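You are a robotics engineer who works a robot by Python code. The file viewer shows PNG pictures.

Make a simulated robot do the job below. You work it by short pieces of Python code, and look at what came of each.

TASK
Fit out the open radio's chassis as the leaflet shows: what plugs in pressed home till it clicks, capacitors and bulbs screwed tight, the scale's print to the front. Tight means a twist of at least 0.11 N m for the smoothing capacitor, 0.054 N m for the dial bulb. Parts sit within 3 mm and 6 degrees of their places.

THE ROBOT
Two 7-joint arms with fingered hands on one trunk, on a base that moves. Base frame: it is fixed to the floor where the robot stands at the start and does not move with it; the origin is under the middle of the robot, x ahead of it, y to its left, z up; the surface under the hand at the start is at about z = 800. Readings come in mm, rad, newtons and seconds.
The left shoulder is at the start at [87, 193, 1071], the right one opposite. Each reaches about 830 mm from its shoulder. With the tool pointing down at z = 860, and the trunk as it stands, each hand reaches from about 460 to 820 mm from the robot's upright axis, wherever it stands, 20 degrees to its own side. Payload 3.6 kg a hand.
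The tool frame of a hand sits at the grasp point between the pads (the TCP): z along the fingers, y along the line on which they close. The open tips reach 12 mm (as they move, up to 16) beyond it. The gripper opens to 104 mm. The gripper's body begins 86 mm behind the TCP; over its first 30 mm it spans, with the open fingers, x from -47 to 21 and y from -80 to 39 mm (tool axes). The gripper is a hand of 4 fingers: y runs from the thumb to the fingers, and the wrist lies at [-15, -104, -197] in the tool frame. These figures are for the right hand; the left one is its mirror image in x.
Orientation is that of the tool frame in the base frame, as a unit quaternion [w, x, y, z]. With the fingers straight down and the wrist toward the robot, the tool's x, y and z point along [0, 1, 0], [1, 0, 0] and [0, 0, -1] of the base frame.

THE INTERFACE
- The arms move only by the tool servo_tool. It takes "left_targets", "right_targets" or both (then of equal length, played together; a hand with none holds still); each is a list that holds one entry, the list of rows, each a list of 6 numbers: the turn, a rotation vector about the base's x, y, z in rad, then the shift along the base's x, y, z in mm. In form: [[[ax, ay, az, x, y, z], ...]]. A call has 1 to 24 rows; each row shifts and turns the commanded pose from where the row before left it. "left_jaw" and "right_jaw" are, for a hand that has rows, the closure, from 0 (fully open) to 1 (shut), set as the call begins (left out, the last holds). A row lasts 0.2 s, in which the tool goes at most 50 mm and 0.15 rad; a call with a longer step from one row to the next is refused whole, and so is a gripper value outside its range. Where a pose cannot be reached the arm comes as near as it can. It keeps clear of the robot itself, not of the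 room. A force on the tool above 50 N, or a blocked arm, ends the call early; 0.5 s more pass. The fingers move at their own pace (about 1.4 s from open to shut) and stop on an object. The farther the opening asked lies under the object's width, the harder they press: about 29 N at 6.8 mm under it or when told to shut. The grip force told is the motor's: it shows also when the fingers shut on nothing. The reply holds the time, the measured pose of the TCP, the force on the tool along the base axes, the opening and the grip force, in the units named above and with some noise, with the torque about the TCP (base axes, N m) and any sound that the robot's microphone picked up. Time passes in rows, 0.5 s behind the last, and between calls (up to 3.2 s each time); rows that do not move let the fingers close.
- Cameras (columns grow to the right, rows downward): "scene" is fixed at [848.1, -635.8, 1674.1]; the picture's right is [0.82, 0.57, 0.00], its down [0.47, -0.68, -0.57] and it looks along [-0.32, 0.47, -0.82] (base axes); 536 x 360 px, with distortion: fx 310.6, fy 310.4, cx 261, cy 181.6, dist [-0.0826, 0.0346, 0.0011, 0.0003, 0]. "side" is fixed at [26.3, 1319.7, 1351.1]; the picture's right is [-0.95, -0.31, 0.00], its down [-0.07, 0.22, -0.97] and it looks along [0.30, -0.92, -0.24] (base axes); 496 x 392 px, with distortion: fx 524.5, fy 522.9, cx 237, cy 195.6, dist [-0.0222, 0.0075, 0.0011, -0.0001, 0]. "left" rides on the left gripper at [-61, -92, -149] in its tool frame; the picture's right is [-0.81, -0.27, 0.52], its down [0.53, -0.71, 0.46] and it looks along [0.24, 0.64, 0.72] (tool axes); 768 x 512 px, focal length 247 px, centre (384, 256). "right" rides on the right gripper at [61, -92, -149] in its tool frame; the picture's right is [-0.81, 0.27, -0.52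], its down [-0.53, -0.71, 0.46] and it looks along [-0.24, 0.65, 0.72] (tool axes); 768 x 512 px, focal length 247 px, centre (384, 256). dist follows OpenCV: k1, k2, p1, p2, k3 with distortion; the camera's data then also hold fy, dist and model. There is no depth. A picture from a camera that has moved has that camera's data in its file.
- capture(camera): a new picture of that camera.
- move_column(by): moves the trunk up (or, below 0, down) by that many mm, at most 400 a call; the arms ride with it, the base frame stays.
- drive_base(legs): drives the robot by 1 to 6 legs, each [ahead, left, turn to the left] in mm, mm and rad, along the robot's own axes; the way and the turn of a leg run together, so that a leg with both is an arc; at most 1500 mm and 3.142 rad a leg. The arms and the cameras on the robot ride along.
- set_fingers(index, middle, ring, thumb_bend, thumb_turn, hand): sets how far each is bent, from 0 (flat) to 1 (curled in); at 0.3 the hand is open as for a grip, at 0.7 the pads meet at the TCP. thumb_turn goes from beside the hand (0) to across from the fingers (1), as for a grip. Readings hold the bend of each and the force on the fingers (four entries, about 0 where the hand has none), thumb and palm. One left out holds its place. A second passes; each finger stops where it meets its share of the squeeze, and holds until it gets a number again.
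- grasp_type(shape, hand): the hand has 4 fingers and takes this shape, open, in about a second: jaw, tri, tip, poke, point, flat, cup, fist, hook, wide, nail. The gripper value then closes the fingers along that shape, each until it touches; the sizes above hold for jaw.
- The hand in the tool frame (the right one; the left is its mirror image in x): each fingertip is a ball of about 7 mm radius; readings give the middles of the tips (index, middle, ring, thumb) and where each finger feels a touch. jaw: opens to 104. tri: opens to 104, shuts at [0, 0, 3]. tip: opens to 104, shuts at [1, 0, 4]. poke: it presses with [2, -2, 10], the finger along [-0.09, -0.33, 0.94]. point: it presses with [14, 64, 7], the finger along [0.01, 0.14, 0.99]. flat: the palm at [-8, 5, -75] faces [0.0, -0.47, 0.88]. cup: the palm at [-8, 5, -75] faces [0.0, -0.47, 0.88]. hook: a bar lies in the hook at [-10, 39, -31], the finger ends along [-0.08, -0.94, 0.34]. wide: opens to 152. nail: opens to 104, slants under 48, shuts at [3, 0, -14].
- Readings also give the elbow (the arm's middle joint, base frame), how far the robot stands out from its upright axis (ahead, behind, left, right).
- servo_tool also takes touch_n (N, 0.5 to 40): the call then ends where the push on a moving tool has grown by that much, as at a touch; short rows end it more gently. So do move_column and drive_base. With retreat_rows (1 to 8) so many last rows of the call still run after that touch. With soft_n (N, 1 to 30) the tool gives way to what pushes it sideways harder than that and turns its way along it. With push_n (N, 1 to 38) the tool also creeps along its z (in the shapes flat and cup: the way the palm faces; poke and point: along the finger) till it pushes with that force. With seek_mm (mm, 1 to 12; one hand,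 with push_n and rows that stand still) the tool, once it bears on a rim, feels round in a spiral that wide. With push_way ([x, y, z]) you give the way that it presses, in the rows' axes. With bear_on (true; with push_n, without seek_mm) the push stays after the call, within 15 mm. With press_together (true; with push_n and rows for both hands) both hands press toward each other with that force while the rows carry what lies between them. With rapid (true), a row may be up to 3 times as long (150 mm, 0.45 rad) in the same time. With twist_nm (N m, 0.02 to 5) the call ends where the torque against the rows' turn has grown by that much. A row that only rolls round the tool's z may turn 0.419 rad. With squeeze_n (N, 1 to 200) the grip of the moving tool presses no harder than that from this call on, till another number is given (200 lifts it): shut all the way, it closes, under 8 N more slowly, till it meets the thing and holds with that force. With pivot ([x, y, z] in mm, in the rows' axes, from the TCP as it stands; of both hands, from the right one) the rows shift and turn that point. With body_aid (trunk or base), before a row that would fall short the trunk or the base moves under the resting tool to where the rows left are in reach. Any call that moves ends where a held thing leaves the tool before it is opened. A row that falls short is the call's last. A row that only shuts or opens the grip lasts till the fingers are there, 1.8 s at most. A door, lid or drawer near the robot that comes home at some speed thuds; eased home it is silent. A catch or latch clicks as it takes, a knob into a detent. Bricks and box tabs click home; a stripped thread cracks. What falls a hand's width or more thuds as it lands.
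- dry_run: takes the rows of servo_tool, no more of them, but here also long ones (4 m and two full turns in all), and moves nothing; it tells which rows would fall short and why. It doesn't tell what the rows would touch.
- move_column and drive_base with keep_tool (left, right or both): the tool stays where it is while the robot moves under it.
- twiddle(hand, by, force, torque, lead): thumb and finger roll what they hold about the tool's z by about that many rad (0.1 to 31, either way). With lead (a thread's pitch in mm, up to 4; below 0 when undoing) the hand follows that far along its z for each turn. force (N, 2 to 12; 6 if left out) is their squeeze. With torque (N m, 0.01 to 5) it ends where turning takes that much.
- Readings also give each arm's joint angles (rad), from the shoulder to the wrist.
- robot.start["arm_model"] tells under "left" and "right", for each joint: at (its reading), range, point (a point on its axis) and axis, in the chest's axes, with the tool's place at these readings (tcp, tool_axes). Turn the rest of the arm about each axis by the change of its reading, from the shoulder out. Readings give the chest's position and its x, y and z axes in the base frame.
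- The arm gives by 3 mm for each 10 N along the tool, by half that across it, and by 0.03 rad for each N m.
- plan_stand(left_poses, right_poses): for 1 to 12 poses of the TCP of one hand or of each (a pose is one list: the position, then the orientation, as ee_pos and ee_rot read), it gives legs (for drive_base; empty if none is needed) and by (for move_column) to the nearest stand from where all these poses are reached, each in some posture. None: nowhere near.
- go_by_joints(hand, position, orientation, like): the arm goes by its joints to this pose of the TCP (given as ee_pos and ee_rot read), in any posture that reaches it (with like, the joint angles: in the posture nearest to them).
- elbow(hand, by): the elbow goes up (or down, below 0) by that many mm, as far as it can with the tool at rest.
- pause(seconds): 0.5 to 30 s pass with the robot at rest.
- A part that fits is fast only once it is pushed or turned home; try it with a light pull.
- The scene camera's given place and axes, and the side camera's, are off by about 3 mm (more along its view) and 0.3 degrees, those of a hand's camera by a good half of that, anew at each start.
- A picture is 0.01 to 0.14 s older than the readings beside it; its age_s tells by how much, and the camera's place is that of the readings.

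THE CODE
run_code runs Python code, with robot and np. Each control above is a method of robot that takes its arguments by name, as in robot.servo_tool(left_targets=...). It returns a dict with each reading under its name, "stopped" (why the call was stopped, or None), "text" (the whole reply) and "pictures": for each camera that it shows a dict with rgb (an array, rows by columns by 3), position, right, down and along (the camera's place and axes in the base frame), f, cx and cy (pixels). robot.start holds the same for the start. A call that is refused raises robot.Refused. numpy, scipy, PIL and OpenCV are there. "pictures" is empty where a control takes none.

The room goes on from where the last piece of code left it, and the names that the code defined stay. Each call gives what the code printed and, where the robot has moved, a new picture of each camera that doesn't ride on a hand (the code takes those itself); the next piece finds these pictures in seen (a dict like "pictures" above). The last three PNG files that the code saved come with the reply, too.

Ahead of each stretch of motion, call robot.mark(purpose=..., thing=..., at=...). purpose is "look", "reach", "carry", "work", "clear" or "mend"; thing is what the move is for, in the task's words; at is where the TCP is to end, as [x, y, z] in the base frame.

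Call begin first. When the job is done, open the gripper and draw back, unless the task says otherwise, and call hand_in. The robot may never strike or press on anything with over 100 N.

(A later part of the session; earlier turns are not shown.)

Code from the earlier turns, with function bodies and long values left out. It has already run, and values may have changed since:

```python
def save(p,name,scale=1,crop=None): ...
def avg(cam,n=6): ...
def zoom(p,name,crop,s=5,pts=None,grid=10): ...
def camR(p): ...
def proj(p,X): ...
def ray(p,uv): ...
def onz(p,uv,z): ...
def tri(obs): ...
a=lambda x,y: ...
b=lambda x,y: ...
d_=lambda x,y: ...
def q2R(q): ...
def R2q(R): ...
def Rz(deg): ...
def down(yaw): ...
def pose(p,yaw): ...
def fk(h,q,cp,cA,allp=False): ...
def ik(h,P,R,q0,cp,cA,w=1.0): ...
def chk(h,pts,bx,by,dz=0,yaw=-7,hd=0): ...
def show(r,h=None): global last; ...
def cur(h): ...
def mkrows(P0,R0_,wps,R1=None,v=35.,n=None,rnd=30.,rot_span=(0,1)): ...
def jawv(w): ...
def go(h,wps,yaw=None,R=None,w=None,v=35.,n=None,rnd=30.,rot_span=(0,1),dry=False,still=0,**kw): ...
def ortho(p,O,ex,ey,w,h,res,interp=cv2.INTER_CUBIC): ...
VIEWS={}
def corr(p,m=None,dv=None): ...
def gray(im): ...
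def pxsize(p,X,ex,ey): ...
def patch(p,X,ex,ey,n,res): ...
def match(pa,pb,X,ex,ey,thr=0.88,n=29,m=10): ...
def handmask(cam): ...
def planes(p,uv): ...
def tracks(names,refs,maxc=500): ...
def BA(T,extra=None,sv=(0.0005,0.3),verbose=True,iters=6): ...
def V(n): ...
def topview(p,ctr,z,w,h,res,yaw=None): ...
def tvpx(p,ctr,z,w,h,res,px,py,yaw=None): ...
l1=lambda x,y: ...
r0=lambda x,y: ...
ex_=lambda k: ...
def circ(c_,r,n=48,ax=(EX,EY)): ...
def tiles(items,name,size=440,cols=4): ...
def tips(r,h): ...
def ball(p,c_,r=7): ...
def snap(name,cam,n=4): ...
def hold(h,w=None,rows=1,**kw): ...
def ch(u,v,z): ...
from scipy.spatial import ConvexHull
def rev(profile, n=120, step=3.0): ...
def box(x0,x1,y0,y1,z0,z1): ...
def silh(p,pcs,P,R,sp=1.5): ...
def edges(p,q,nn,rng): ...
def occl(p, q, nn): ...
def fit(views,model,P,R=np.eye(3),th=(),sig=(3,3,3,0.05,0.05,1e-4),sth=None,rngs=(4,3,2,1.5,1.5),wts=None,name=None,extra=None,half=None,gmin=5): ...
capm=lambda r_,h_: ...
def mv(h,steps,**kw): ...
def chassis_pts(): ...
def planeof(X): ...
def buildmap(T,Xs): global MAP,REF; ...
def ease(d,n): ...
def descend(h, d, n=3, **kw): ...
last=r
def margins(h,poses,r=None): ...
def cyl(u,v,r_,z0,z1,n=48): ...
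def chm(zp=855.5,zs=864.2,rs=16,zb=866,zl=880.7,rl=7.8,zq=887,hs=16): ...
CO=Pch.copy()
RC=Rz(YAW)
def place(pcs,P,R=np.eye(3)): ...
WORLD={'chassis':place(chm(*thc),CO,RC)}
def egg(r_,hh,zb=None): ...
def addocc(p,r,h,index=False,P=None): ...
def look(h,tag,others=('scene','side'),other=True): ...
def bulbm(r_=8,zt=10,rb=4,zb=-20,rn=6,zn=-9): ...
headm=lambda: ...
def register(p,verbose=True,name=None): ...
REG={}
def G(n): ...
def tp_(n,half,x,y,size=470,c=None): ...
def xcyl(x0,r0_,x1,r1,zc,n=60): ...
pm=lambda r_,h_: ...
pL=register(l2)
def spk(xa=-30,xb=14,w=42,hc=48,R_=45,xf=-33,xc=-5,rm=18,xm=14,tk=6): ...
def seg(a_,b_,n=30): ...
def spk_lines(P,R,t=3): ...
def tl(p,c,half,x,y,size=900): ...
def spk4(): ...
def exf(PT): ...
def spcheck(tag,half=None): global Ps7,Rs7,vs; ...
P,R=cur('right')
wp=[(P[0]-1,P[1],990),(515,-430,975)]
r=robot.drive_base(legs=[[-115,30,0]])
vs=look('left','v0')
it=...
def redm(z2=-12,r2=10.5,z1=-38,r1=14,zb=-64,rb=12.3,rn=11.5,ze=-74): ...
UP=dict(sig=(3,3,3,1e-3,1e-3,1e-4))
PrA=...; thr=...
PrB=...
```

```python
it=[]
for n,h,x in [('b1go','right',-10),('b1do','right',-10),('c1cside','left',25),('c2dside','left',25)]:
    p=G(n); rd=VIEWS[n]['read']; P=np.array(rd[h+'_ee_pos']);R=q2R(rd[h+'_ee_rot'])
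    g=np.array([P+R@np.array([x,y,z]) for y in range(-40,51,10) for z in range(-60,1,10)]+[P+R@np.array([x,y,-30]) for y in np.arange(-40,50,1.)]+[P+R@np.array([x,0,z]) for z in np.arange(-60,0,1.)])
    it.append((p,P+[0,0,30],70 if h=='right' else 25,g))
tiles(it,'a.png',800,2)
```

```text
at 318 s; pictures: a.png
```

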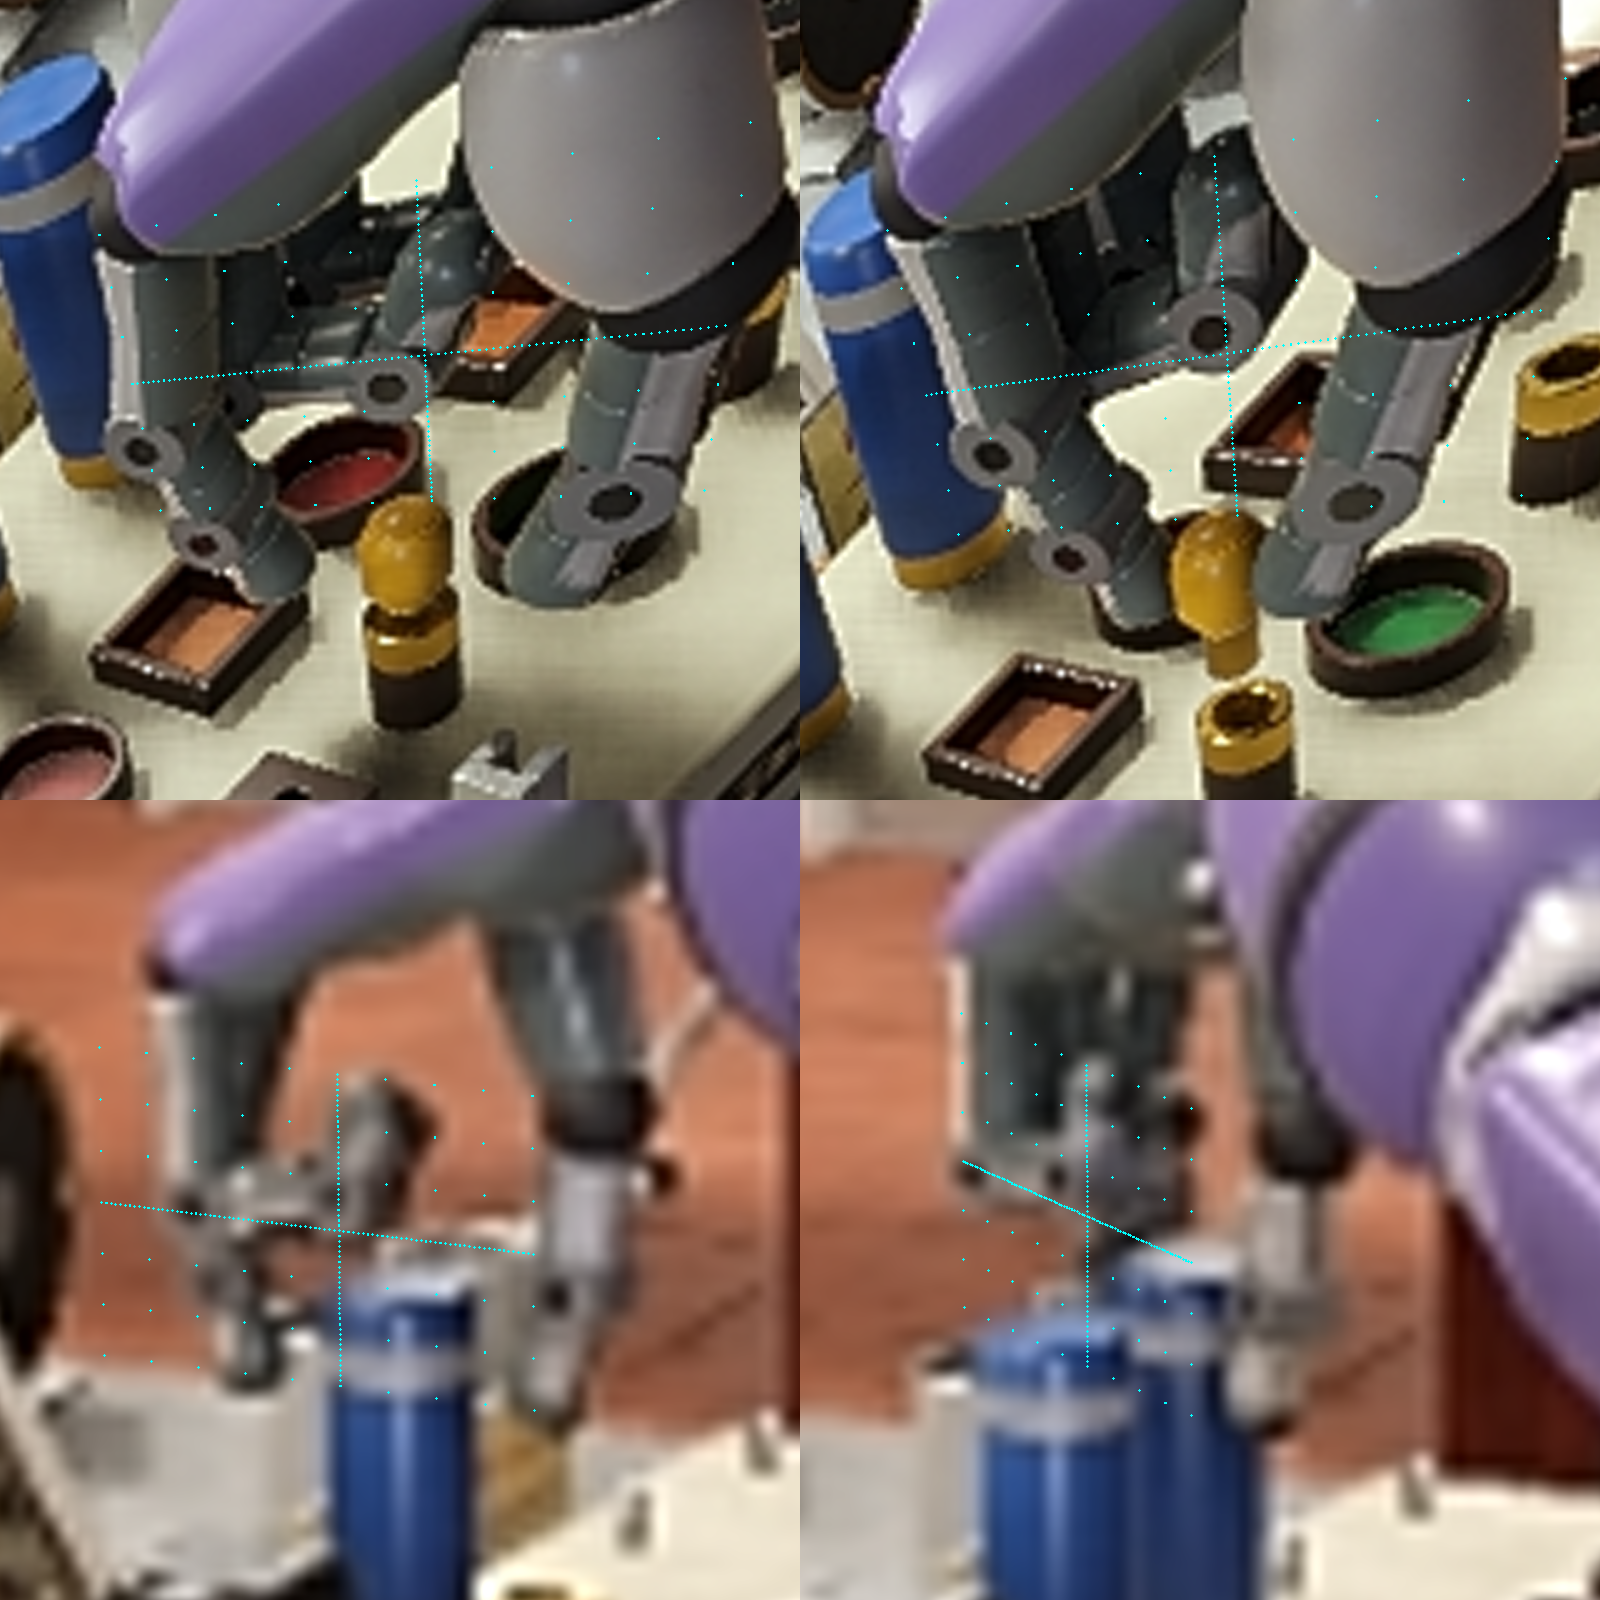

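```python
def onx(n,h,x,px,py,half=70):
    p=G(n); rd=VIEWS[n]['read']; P=np.array(rd[h+'_ee_pos']);R=q2R(rd[h+'_ee_rot'])
    d=R.T@ray(p,tl(p,P+[0,0,30],half,px,py,800)); o=R.T@(p['position']-P); return o+d*(x-o[0])/d[0]
for n,L in [('b1go',dict(DIP=(8,205,545),PIP=(9,142,453),MCP=(14,115,205),thIP=(10,612,503),mDIP=(-2,393,390),mPIP=(-2,235,405),thring=(10,690,325),tip=(0,272,565),thtip=(0,560,565))),('b1do',dict(DIP=(8,270,557),PIP=(9,193,456),MCP=(14,95,190),thIP=(10,558,502),mDIP=(-2,413,335),thring=(10,660,305),tip=(0,345,595),thtip=(0,505,580)))]:
    print(n,VIEWS[n]['read']['right_fingertips'])
    for k,v_ in L.items(): print('  ',k,onx(n,'right',*v_))
```

```text
b1go [[0.3, 23.5, 3.9], [-8.2, -4.4, -49.1], [-25.3, -7.6, -55.6], [0.1, -22.9, 3.0]]
   DIP [ 8.   32.05 -8.16]
   PIP [  9.    39.56 -30.73]
   MCP [ 14.    32.02 -80.36]
   thIP [ 10.   -33.06 -16.78]
   mDIP [ -2.     1.85 -30.49]
   mPIP [ -2.    27.64 -30.15]
   thring [ 10.   -40.66 -46.61]
   tip [ 0.   24.53  4.78]
   thtip [ -0.   -23.29   5.44]
b1do [[0.9, 11.2, 4.2], [-6.9, -1.9, -56.9], [-24.8, -5.3, -64.4], [-0.2, -13.6, 2.7]]
   DIP [ 8.   19.54 -9.03]
   PIP [  9.    28.85 -31.11]
   MCP [ 14.    32.25 -79.53]
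   thIP [ 10.   -25.05 -17.82]
   mDIP [ -2.    -1.59 -39.07]
   thring [ 10.   -36.38 -46.63]
   tip [ 0.   11.83  7.07]
   thtip [ -0.   -13.93   5.15]
at 318 s; pictures: none, as the robot has not moved
```

```python
def handcaps(h,yt,shape='tip'):
    s=1 if h=='right' else -1; C=[]
    def fing(x,xm): return [((x,yt,4),7,(x,yt+8.5,-9),7.5),((x,yt+8.5,-9),7.5,((x+xm)/2,0.87*yt+19.1,-31),8.5),(((x+xm)/2,0.87*yt+19.1,-31),8.5,(xm,32,-80),12)]
    def curl(x,dz): return [((x,-4,-48+dz),7,(x,2,-30.5+dz),7.5),((x,2,-30.5+dz),7.5,(x,28,-30+dz),8.5),((x,28,-30+dz),8.5,(x,32,-80),11)]
    if shape=='tip': F=[('index',fing(0,8)),('middle',curl(-10,0)),('ring',curl(-26,-6))]
    elif shape=='tri': F=[('index',fing(9,8)),('middle',fing(-8.5,-10)),('ring',curl(-26,-6))]
    else: F=[('index',fing(6,8)),('middle',fing(-11,-10)),('ring',fing(-28,-28))]
    F.append(('thumb',[((0,-yt,3),7.5,(0,-yt-10.5,-17),10),((0,-yt-10.5,-17),10,(0,-0.47*yt-30,-47),11),((0,-0.47*yt-30,-56),15,(0,-40,-85),21)]))
    F.append(('palm',[((8,30,-88),14,(-32,30,-88),14),((0,-5,-110),20,(-25,-5,-110),20)]))
    pts=[];rad=[];nm=[]
    for n,cs in F:
        for a_,ra,b_,rb in cs:
            for t in np.linspace(0,1,7):
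                q=np.array(a_,float)*(1-t)+np.array(b_,float)*t; q[0]*=s; pts.append(q); rad.append(ra*(1-t)+rb*t); nm.append(n)
    return np.array(pts),np.array(rad),nm
OBST={'transformer':place(box(36,92,100,156,856,897)+box(46,82,110,146,897,909),CO,RC)}
def ALL(): return {**WORLD,**OBST}
_H={}
def hull(pc):
    k=pc.tobytes()
    if k not in _H: _H[k]=ConvexHull(pc).equations
    return _H[k]
def clear(h,P,yaw,yt,shape='tip',skip=(),R=None,top=3,ret=False):
    pts,rad,nm=handcaps(h,yt,shape); R=down(yaw) if R is None else R; X=np.array(P)+pts@R.T; o=[]
    for k,pcs in ALL().items():
        if k in skip: continue
        dm=np.min([(X@hull(pc)[:,:3].T+hull(pc)[:,3]).max(1)-rad for pc in pcs],0); o.append((round(float(dm.min()),1),k,nm[dm.argmin()]))
    o.sort()
    if ret: return o[0][0]
    print('  yaw',yaw,'yt',yt,o[:top])
thr=list(thr); thr[0]-=1.5; thr[2]-=1.5; thr[4]-=1.5; thr[5]=12.6
PrA[2]=888.0; PrB[2]=888.3
RED=redm(*thr,ze=-82)
def blackm(z2=-12,r2=9,z1=-36,r1=19,zb=-76,rn=11.5,rb=12.6,ze=-93,r0=5):
    return rev([(0,r0),(-6,r0+2.5),(z2,r2),((z1+z2)/2,(r1+r2)/2+1),(z1,r1),((z1+zb)/2,(r1+rn)/2+0.5),(zb,rn)],60)+rev([(zb,rb),(ze,rb)],60)
OBST.update(redA=place(RED,PrA),redB=place(RED,PrB),yel=place(rev([(0,4),(-7,5),(-12,10),(-20,11),(-40,16),(-80,12.5)],24),(434,130.2,895)),grn=place(rev([(0,6),(-4,10),(-25,14),(-55,12.5)],24),(486,63,870)),
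 or1=place(box(-15,15,-15,15,-70,0),(545,56.5,883),Rz(-7)),or2=place(box(-15,15,-15,15,-70,0),(493,123.3,883),Rz(-7)),blk=place(blackm(),(604.3,49.3,899)),clr=place(blackm(),(671,102,899)))
for nm_,P in (('redA',PrA),('redB',PrB)):
    print(nm_)
    for yw in (-30,-15,-7,5,20): clear('left',P+[0,0,-17.5],yw,25.5,skip=())
for v_ in (92,0):
    print('socket',v_)
    for yw in (-45,-37,-25,-15,-7,10,20): clear('left',ch(-2,v_,922),yw,24)
```

```text
redA
  yaw -30 yt 25.5 [(0.9, 'redA', 'thumb'), (13.3, 'grn', 'index'), (13.5, 'yel', 'thumb')]
  yaw -15 yt 25.5 [(0.9, 'redA', 'thumb'), (11.2, 'grn', 'index'), (15.0, 'or2', 'ring')]
  yaw -7 yt 25.5 [(0.9, 'redA', 'thumb'), (10.4, 'grn', 'index'), (15.0, 'or2', 'ring')]
  yaw 5 yt 25.5 [(0.9, 'redA', 'thumb'), (11.7, 'grn', 'index'), (15.0, 'or2', 'ring')]
  yaw 20 yt 25.5 [(0.9, 'redA', 'thumb'), (11.8, 'yel', 'index'), (14.4, 'grn', 'index')]
redB
  yaw -30 yt 25.5 [(0.5, 'or2', 'thumb'), (0.9, 'redB', 'thumb'), (16.2, 'or1', 'index')]
  yaw -15 yt 25.5 [(-0.9, 'or2', 'thumb'), (0.9, 'redB', 'thumb'), (23.3, 'blk', 'index')]
  yaw -7 yt 25.5 [(-1.3, 'or2', 'thumb'), (0.9, 'redB', 'thumb'), (26.8, 'blk', 'index')]
  yaw 5 yt 25.5 [(-0.5, 'or2', 'thumb'), (0.9, 'redB', 'thumb'), (24.8, 'or1', 'thumb')]
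  yaw 20 yt 25.5 [(0.9, 'redB', 'thumb'), (1.6, 'or2', 'thumb'), (15.7, 'or1', 'thumb')]
socket 92
  yaw -45 yt 24 [(12.8, 'cap1', 'index'), (15.8, 'transformer', 'index'), (39.0, 'bulb1', 'thumb')]
  yaw -37 yt 24 [(10.7, 'cap1', 'index'), (14.0, 'transformer', 'index'), (36.1, 'bulb1', 'thumb')]
  yaw -25 yt 24 [(10.6, 'cap1', 'index'), (14.0, 'transformer', 'index'), (31.5, 'bulb1', 'thumb')]
  yaw -15 yt 24 [(13.3, 'cap1', 'index'), (14.0, 'transformer', 'index'), (28.6, 'bulb1', 'thumb')]
  yaw -7 yt 24 [(11.0, 'transformer', 'index'), (16.6, 'cap1', 'index'), (27.2, 'bulb1', 'thumb')]
  yaw 10 yt 24 [(12.3, 'transformer', 'index'), (24.2, 'bulb1', 'thumb'), (24.8, 'cap1', 'index')]
  yaw 20 yt 24 [(12.9, 'transformer', 'index'), (21.9, 'bulb1', 'thumb'), (30.5, 'cap1', 'index')]
socket 0
  yaw -45 yt 24 [(7.0, 'cap2', 'ring'), (12.4, 'spk', 'index'), (21.2, 'bulb1', 'thumb')]
  yaw -37 yt 24 [(7.0, 'cap2', 'ring'), (8.9, 'spk', 'index'), (21.5, 'bulb1', 'thumb')]
  yaw -25 yt 24 [(7.6, 'cap2', 'index'), (10.4, 'spk', 'index'), (21.5, 'bulb1', 'thumb')]
  yaw -15 yt 24 [(3.0, 'cap2', 'index'), (12.8, 'spk', 'index'), (22.6, 'cap1', 'ring')]
  yaw -7 yt 24 [(2.0, 'cap2', 'index'), (14.5, 'spk', 'index'), (21.9, 'cap1', 'ring')]
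  yaw 10 yt 24 [(3.4, 'cap2', 'index'), (17.1, 'spk', 'index'), (21.7, 'bulb2', 'thumb')]
  yaw 20 yt 24 [(8.2, 'cap2', 'index'), (18.9, 'spk', 'index'), (21.7, 'bulb2', 'thumb')]
at 318 s; pictures: none, as the robot has not moved
```

```python
from scipy.spatial import cKDTree
_K={}
def kd(pc):
    k=pc.tobytes()
    if k not in _K:
        H_=ConvexHull(pc); o=[pc]
        for s in H_.simplices:
            a_,b_,c_=pc[s]; n=int(max(np.linalg.norm(a_-b_),np.linalg.norm(a_-c_),np.linalg.norm(b_-c_))/2.5)+1
            i,j=np.meshgrid(np.arange(n+1),np.arange(n+1)); m=i+j<=n; i=i[m][:,None]/n;j=j[m][:,None]/n; o.append(a_+i*(b_-a_)+j*(c_-a_))
        X=np.vstack(o); _,u=np.unique((X/1.0).round().astype(int),axis=0,return_index=True); _K[k]=(cKDTree(X[u]),H_.equations)
    return _K[k]
def sdist(pc,X):
    T,E=kd(pc); pl=(X@E[:,:3].T+E[:,3]).max(1); return np.where(pl<0,pl,T.query(X)[0])
def clear(h,P,yaw,yt,shape='tip',skip=(),R=None,top=3,ret=False):
    pts,rad,nm=handcaps(h,yt,shape); R=down(yaw) if R is None else R; X=np.array(P)+pts@R.T; o=[]
    for k,pcs in ALL().items():
        if k in skip: continue
        pcs=[pc for pc in pcs if np.linalg.norm(pc.mean(0)-P)<170]
        if not pcs: continue
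        dm=np.min([sdist(pc,X)-rad for pc in pcs],0); o.append((round(float(dm.min()),1),k,nm[dm.argmin()]))
    o.sort()
    if ret: return o[0][0]
    print('  yaw',yaw,'yt',yt,o[:top])
for yw in (-40,-30,20,30,40): clear('left',PrB+[0,0,-17.5],yw,24)
clear('left',PrA+[0,0,-17.5],-25,25)
for yw in (-37,-30): clear('left',ch(-2,0,922),yw,24)
robot.mark(purpose='reach',thing='red valve',at=[426,71,870])
r=go('left',[(426.3,71.1,925),(426.3,71.1,893)],yaw=-25,w=36,v=22,rnd=20); print(r['left_fingertips'])
vs=look('left','r1a',others=(),other=False)
Pc,Rc,_=fit(vs,redm(*thr,ze=-75),PrA,sig=(2,2,0.3,1e-3,1e-3,1e-4),name='a.png',rngs=(3,2,1.5,1.3))
```

```text
yaw -40 yt 24 [(4.7, 'redB', 'thumb'), (6.8, 'or2', 'thumb'), (20.2, 'or1', 'index')]
  yaw -30 yt 24 [(3.8, 'or2', 'thumb'), (4.7, 'redB', 'thumb'), (26.4, 'or1', 'index')]
  yaw 20 yt 24 [(4.7, 'redB', 'thumb'), (4.8, 'or2', 'thumb'), (23.2, 'or1', 'thumb')]
  yaw 30 yt 24 [(4.7, 'redB', 'thumb'), (8.9, 'or2', 'thumb'), (17.3, 'or1', 'thumb')]
  yaw 40 yt 24 [(4.7, 'redB', 'thumb'), (11.6, 'or1', 'thumb'), (14.2, 'or2', 'thumb')]
  yaw -25 yt 25 [(5.7, 'redA', 'thumb'), (16.6, 'grn', 'index'), (27.4, 'yel', 'ring')]
  yaw -37 yt 24 [(12.5, 'cap2', 'ring'), (33.7, 'bulb1', 'thumb'), (34.3, 'cap1', 'ring')]
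  yaw -30 yt 24 [(11.6, 'cap2', 'index'), (31.4, 'cap1', 'ring'), (34.9, 'bulb1', 'thumb')]
left pos [427.8, 70.6, 892.7] yaw -25.0 z [-0.002, 0.003, -1.0] F [0.8, 0.8, -0.1] M [-0.01, 0.01, 0.01] w 34.8 g 0.0 ff [0.0, 0.0, 0.0, 0.1, 0.1, 0.0]
t 319.4 stopped: None | left joints allow a turn about the tool's z of: [3.316, -2.443]
[[0.2, 25.1, 3.6], [8.8, -3.6, -47.7], [24.8, -6.7, -54.9], [-0.1, -26.2, 3.3]]
reg left TCP true [427.35  70.86 892.34] d [-0.45  0.26 -0.36] toolz [0.001, 0.001, -1.0] yaw -25.0
P [426.12  71.35 888.04] axis [0.0, -0.0, 1.0] yaw 0.0 th [] sd [0.29 0.12 0.29] [0.06 0.06 0.01] []
at 319 s; pictures: scene, side, a.png
```

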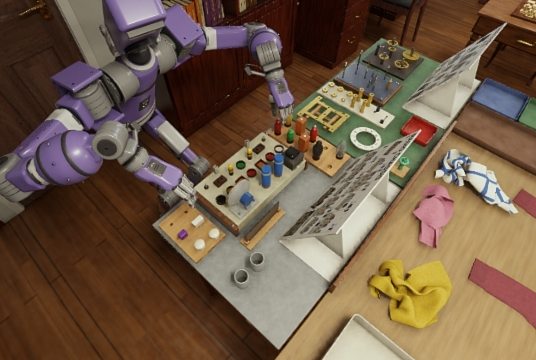

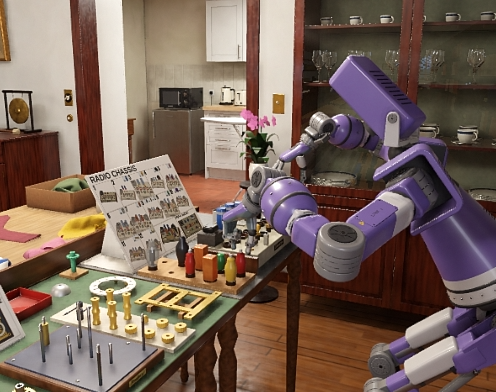

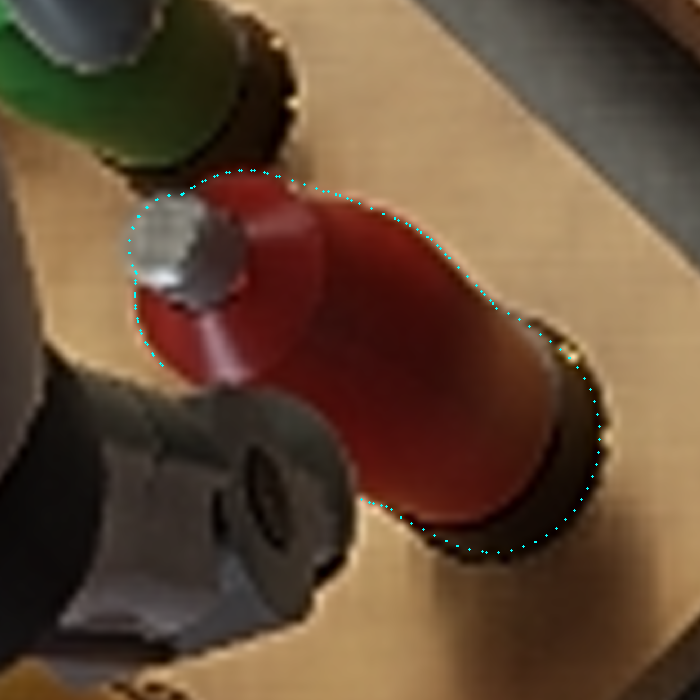

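```python
def shrink(d,k=0.6):
    d=np.array(d,float); n=np.linalg.norm(d[:2]); 
    if n>1e-6: d[:2]*=max(0,n-k)/n
    return d
def pick(h,tgt,tag,sq=6,n=3,tol=1.3):
    global vs
    tgt=np.array(tgt,float)
    r=descend(h,shrink(tgt-vs[0]['tcp']),n=n)
    vs=look(h,tag+'1',others=(),other=False); d=tgt-vs[0]['tcp']; print('left over',d)
    if np.linalg.norm(d[:2])>tol:
        r=mv(h,[shrink(d*[1,1,0],0.8)]+[(0,0,0)]*6,w=0,squeeze_n=sq)
    else: r=hold(h,w=0,squeeze_n=sq)
    print(r[h+'_fingertips'])
    vs=look(h,tag+'2',others=(),other=False)
    return r
r=pick('left',(426.5,71.2,870.3),'r1b')
Pc,Rc,_=fit(vs,redm(*thr,ze=-75),PrA,sig=(2,2,0.3,.03,.03,1e-4),name='a.png',rngs=(3,2,1.5,1.3))
```

```text
left pos [427.2, 73.0, 870.1] yaw -25.0 z [-0.002, 0.003, -1.0] F [0.3, 0.0, -0.8] M [-0.02, -0.04, -0.01] w 34.8 g 0.1 ff [0.0, 0.0, 0.1, 0.0, 0.0, 0.0]
t 320.4 stopped: None | left joints allow a turn about the tool's z of: [3.316, -2.443]
reg left TCP true [427.32  72.7  869.84] d [ 0.12 -0.3  -0.26] toolz [0.001, 0.001, -1.0] yaw -24.9
left over [-0.82 -1.5   0.46]
left pos [425.3, 70.7, 870.8] yaw -25.0 z [0.001, 0.003, -1.0] F [-0.1, 0.2, 0.6] M [-0.02, 0.05, -0.02] w 15.6 g 6.7 ff [5.7, 0.0, 0.0, 0.0, 6.1, 0.0]
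t 322.8 stopped: None | left joints allow a turn about the tool's z of: [3.316, -2.443]
[[0.6, 15.6, 4.1], [8.9, -2.5, -57.4], [24.7, -4.7, -65.3], [-0.5, -17.8, 3.1]]
reg left TCP true [427.    71.19 870.36] d [ 1.7   0.49 -0.44] toolz [0.002, 0.001, -1.0] yaw -24.9
P [425.24  71.49 887.95] axis [0.002, -0.004, 1.0] yaw 0.0 th [] sd [0.54 0.3  0.3 ] [0.37 0.47 0.01] []
at 323 s; pictures: scene, side, a.png
```

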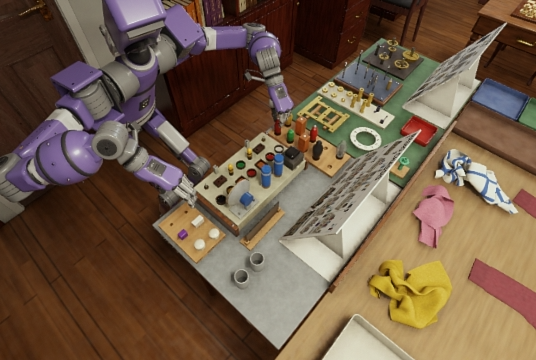

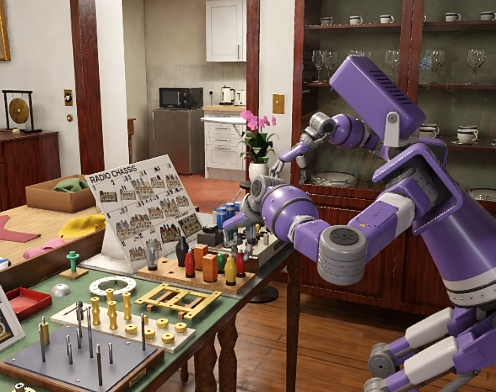

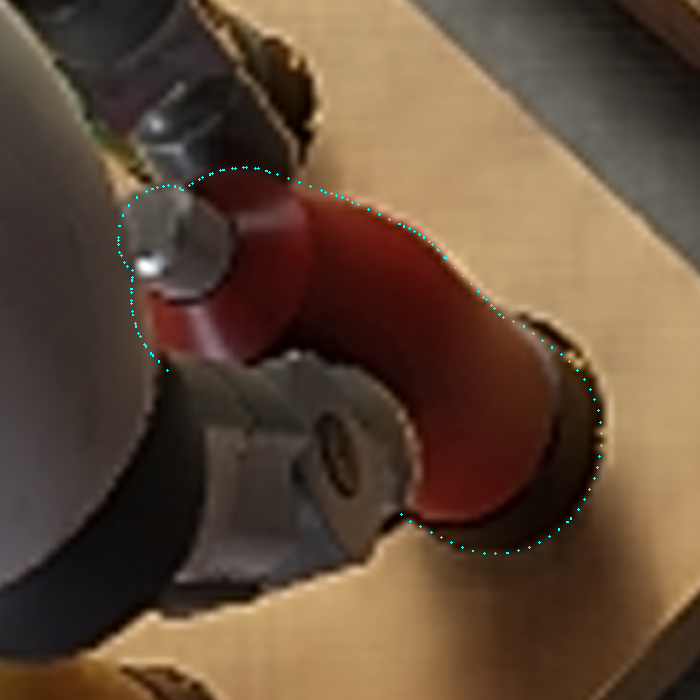

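```python
del OBST['redA']
robot.mark(purpose='carry',thing='red valve',at=[477.7,-164.8,922])
def toolframe(v,P,R): return v['Rt'].T@(P-v['tcp']), v['Rt'].T@R
def baseframe(v,io): return v['tcp']+v['Rt']@io[0], v['Rt']@io[1]
io=toolframe(vs[0],Pc,Rc)
P,R=cur('left'); S2=ch(-2,0,864.8)
r=go('left',[(P[0],P[1],975),(470,-140,980),(S2[0],S2[1],972),(S2[0],S2[1],941)],yaw=-33,v=32,rnd=40); print(r['left_fingertips'])
vs=look('left','r1c')
Pg,Rg=baseframe(vs[0],io); print('pred',Pg,Rg[:,2])
Pc,Rc,t_=fit(vs,lambda ze,rb:redm(*thr[:5],rb,thr[6],ze=ze),Pg,Rg,th=(-82,12.4),sth=(3,0.4),sig=(2,2,0.5,.04,.04,1e-4),name='a.png',rngs=(3,2,1.5,1.3),wts=[1,.5,.4,.4])
print('foot',Pc+Rc@[0,0,t_[0]],'socket',S2)
```

```text
left pos [477.2, -166.0, 941.9] yaw -32.9 z [0.002, 0.001, -1.0] F [-0.2, 0.3, 0.0] M [0.01, -0.02, -0.02] w 17.0 g 6.4 ff [5.7, 0.0, 0.1, 0.0, 5.6, 0.0]
t 326.3 stopped: None | left joints allow a turn about the tool's z of: [1.92, -2.618]
[[0.6, 15.6, 4.1], [9.4, -3.5, -59.1], [25.0, -3.6, -66.0], [2.0, -18.3, 2.2]]
reg left TCP true [ 478.26 -164.8   941.78] d [ 1.06  1.2  -0.12] toolz [0.003, 0.0, -1.0] yaw -32.9
pred [ 476.53 -164.26  959.37] [ 0. -0.  1.]
P [ 476.12 -164.49  959.09] axis [-0.006, -0.025, 1.0] yaw -8.0 th [-83.39  12.36] sd [0.57 0.23 0.4 ] [0.28 0.62 0.01] [1.19 0.2 ]
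foot [ 476.65 -162.44  875.73] socket [ 477.73 -164.77  864.8 ]
at 326 s; pictures: scene, side, a.png
```

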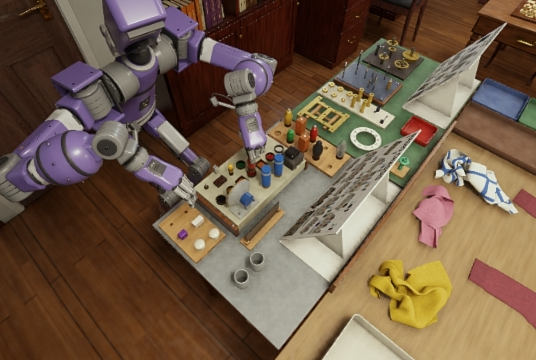

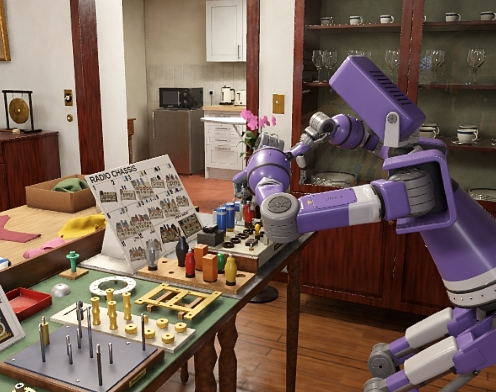

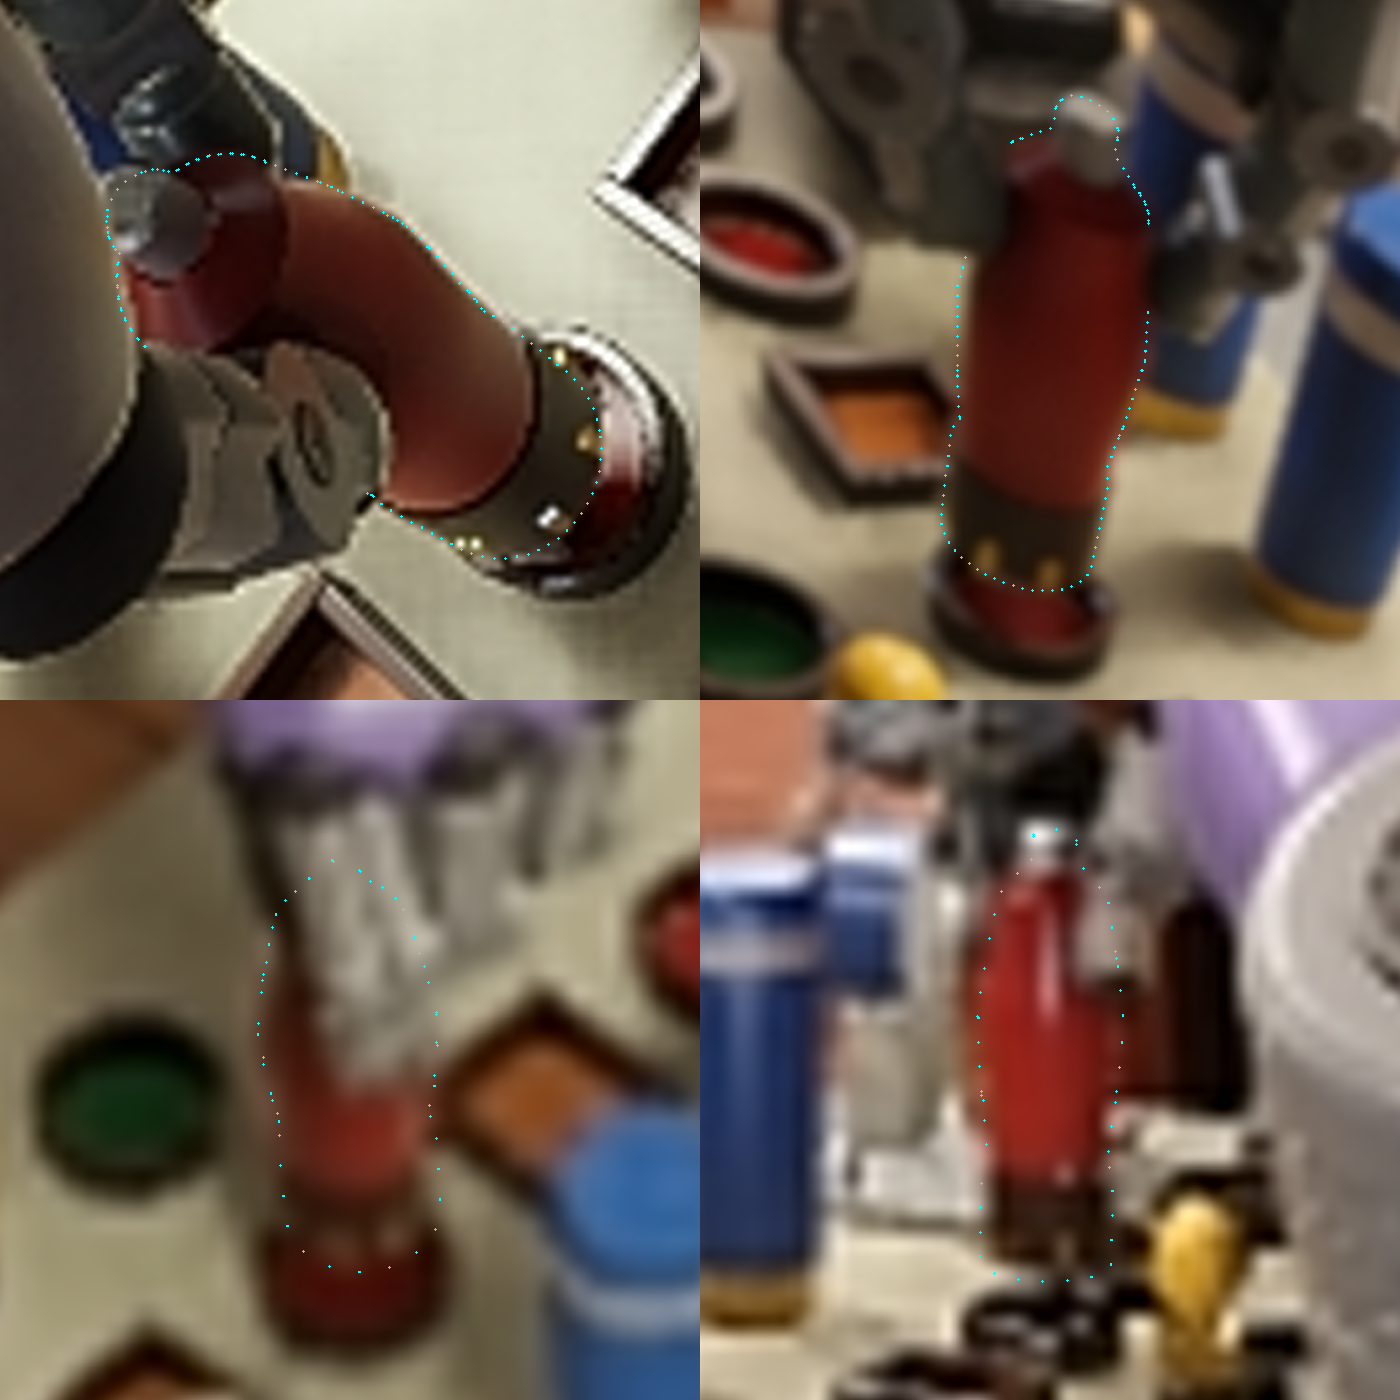

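```python
thr[5]=12.36; RED=redm(*thr,ze=-83)
io=toolframe(vs[0],Pc,Rc)
def lower(h,d,free,steps,stp=1.5,**kw):
    d=shrink(np.r_[d[:2],0],0.4)
    rows=[(d[0]*0.7,d[1]*0.7,-free*0.3),(d[0]*0.3,d[1]*0.3,-free*0.4),(0,0,-free*0.3)]+[(0,0,-stp)]*steps
    return mv(h,rows,**kw)
r=lower('left',S2-(Pc+Rc@[0,0,-83]),8,11,touch_n=3); print(r['left_fingertips'])
vs=look('left','r1d')
Pg,Rg=baseframe(vs[0],io); print('pred',Pg,Rg[:,2],'foot',Pg+Rg@[0,0,-83])
Pc,Rc,_=fit(vs,RED[:7],Pg,Rg,sig=(2,2,1.5,.03,.03,1e-4),name='a.png',rngs=(3,2,1.5,1.3),wts=[1,.5,.4,.4],half=None)
print('foot',Pc+Rc@[0,0,-83],'socket',S2)
```

```text
left pos [478.7, -166.8, 921.7] yaw -32.9 z [0.002, 0.001, -1.0] F [-1.0, 0.6, 0.3] M [0.01, -0.04, 0.02] w 17.1 g 6.1 ff [4.8, 0.0, 0.0, 0.0, 6.3, 0.0]
t 329.4 stopped: stopped in row 13 (left hand): the force on the tool changed by as much as was asked; the commanded pose now lies on the row's line, as far along as the tool got | left joints allow a turn about the tool's z of: [2.094, -2.443] / heard: snap / stopped in row 13 (left hand): the force on the tool changed by as much as was asked; the commanded pose now lies on the row's line, as far along as the tool got
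[[1.0, 13.7, 3.7], [9.4, -3.5, -59.1], [25.0, -3.6, -66.0], [-0.4, -19.1, 3.5]]
reg left TCP true [ 480.11 -166.12  921.85] d [1.41 0.68 0.15] toolz [0.003, 0.001, -1.0] yaw -32.9
pred [ 477.98 -165.82  939.16] [-0.01 -0.02  1.  ] foot [ 478.45 -163.75  856.19]
P [ 476.88 -166.09  938.66] axis [-0.022, -0.027, 0.999] yaw -7.9 th [] sd [0.61 0.24 0.65] [0.36 0.47 0.01] []
foot [ 478.67 -163.83  855.71] socket [ 477.73 -164.77  864.8 ]
at 329 s; pictures: scene, side, a.png
```

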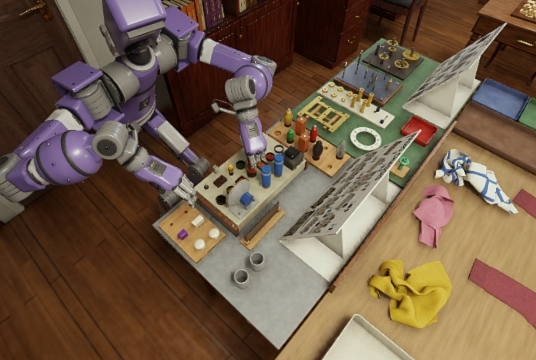

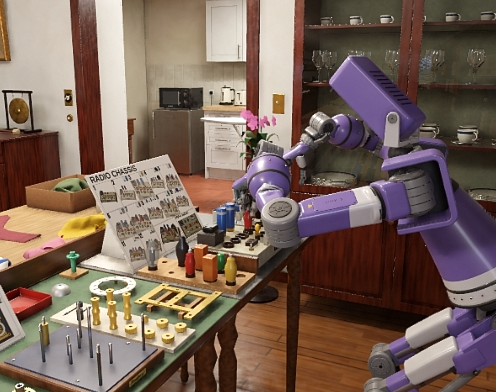

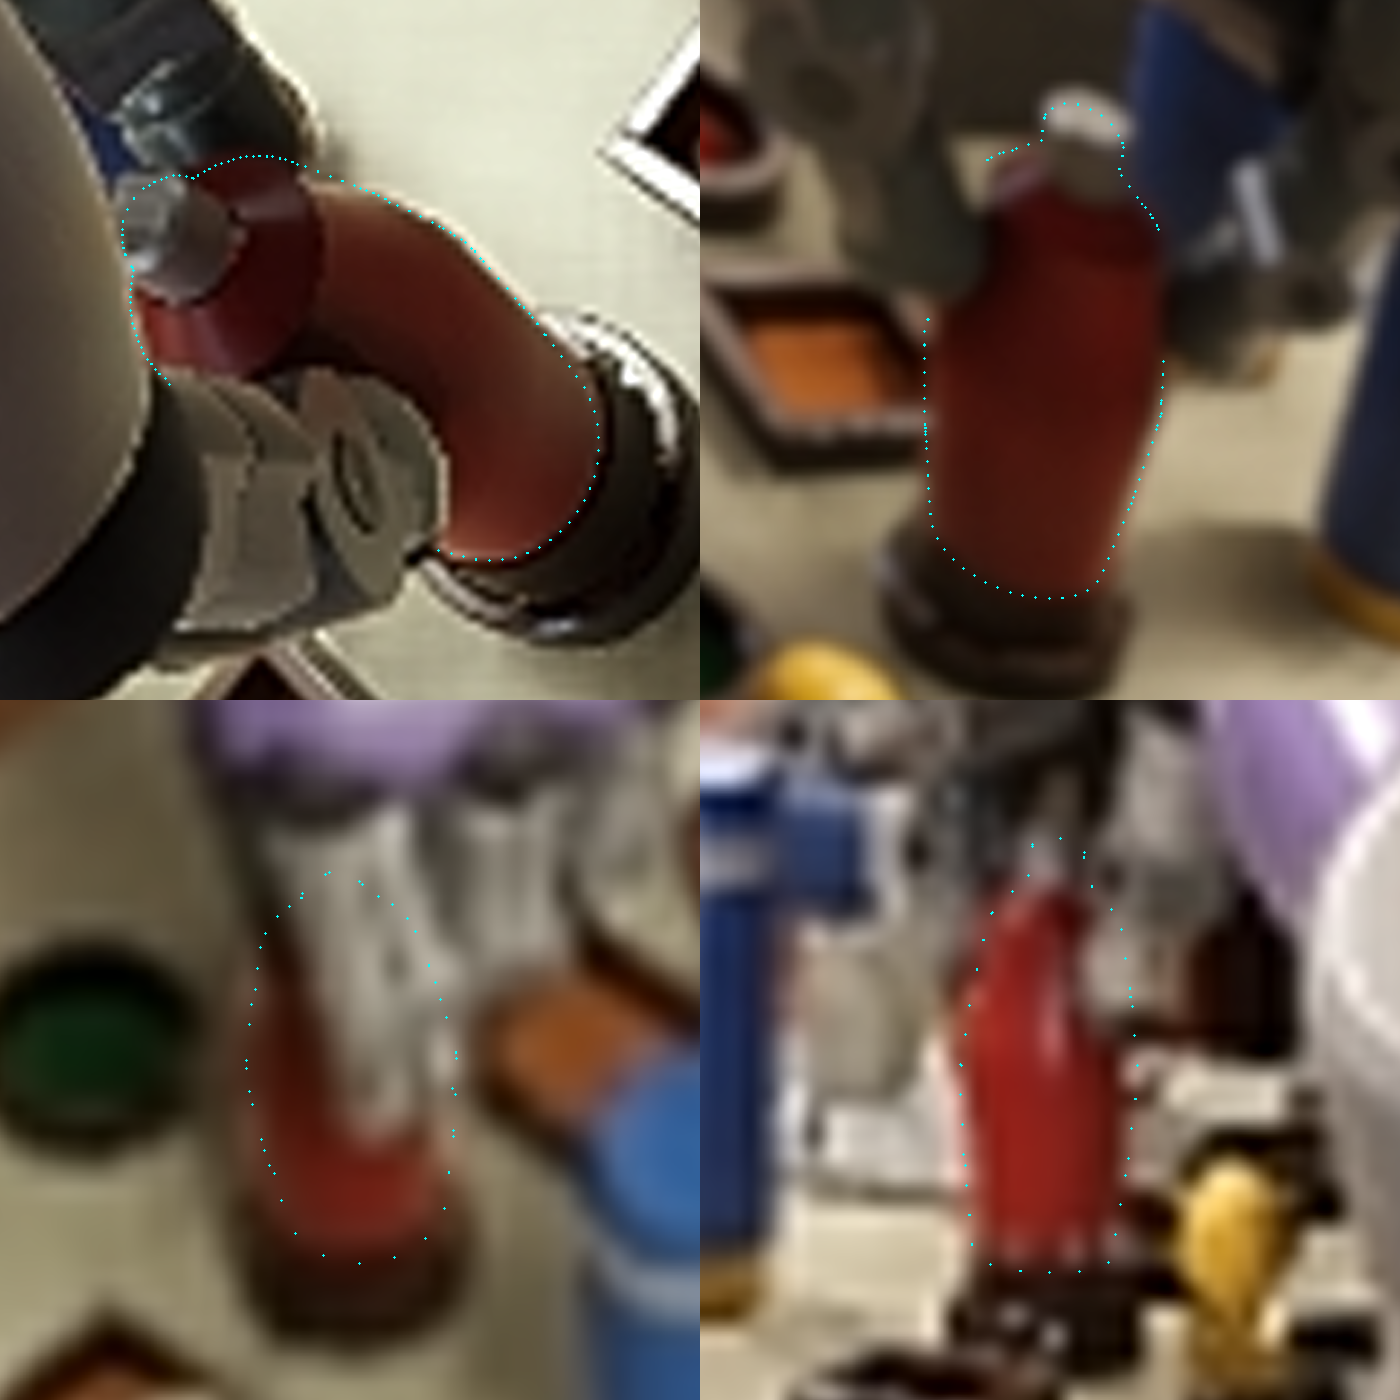

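```python
robot.mark(purpose='work',thing='red valve',at=[478,-165,922])
def pull(h,n=2,rows=4):
    z0=last[h+'_ee_pos'][2]; r=mv(h,[(0,0,0)]*rows,push_n=n,push_way=[0,0,1]); print('rose %.1f mm, force z %.1f'%(r[h+'_ee_pos'][2]-z0,r[h+'_ft_force'][2])); return r
r=pull('left')
vs=look('left','r1e')
Pc,Rc,_=fit(vs,RED[:7],ch(-2,0,939),sig=(1,1,2,.01,.01,1e-4),name='a.png',rngs=(3,2,1.5,1.3),wts=[1,.5,.4,.4])
```

```text
left pos [479.0, -166.3, 922.7] yaw -32.9 z [0.002, 0.001, -1.0] F [-1.4, 0.1, -2.4] M [0.02, 0.0, 0.0] w 16.4 g 5.6 ff [4.2, 0.0, 0.0, 0.0, 5.5, 0.0]
t 330.6 stopped: None | left joints allow a turn about the tool's z of: [2.094, -2.443]
rose 1.0 mm, force z -2.4
reg left TCP true [ 480.02 -165.99  922.88] d [1.02 0.31 0.18] toolz [0.003, -0.0, -1.0] yaw -32.9
P [ 477.61 -165.11  939.69] axis [0.001, -0.007, 1.0] yaw 0.0 th [] sd [0.47 0.2  0.54] [0.29 0.35 0.01] []
at 331 s; pictures: scene, side, a.png
```

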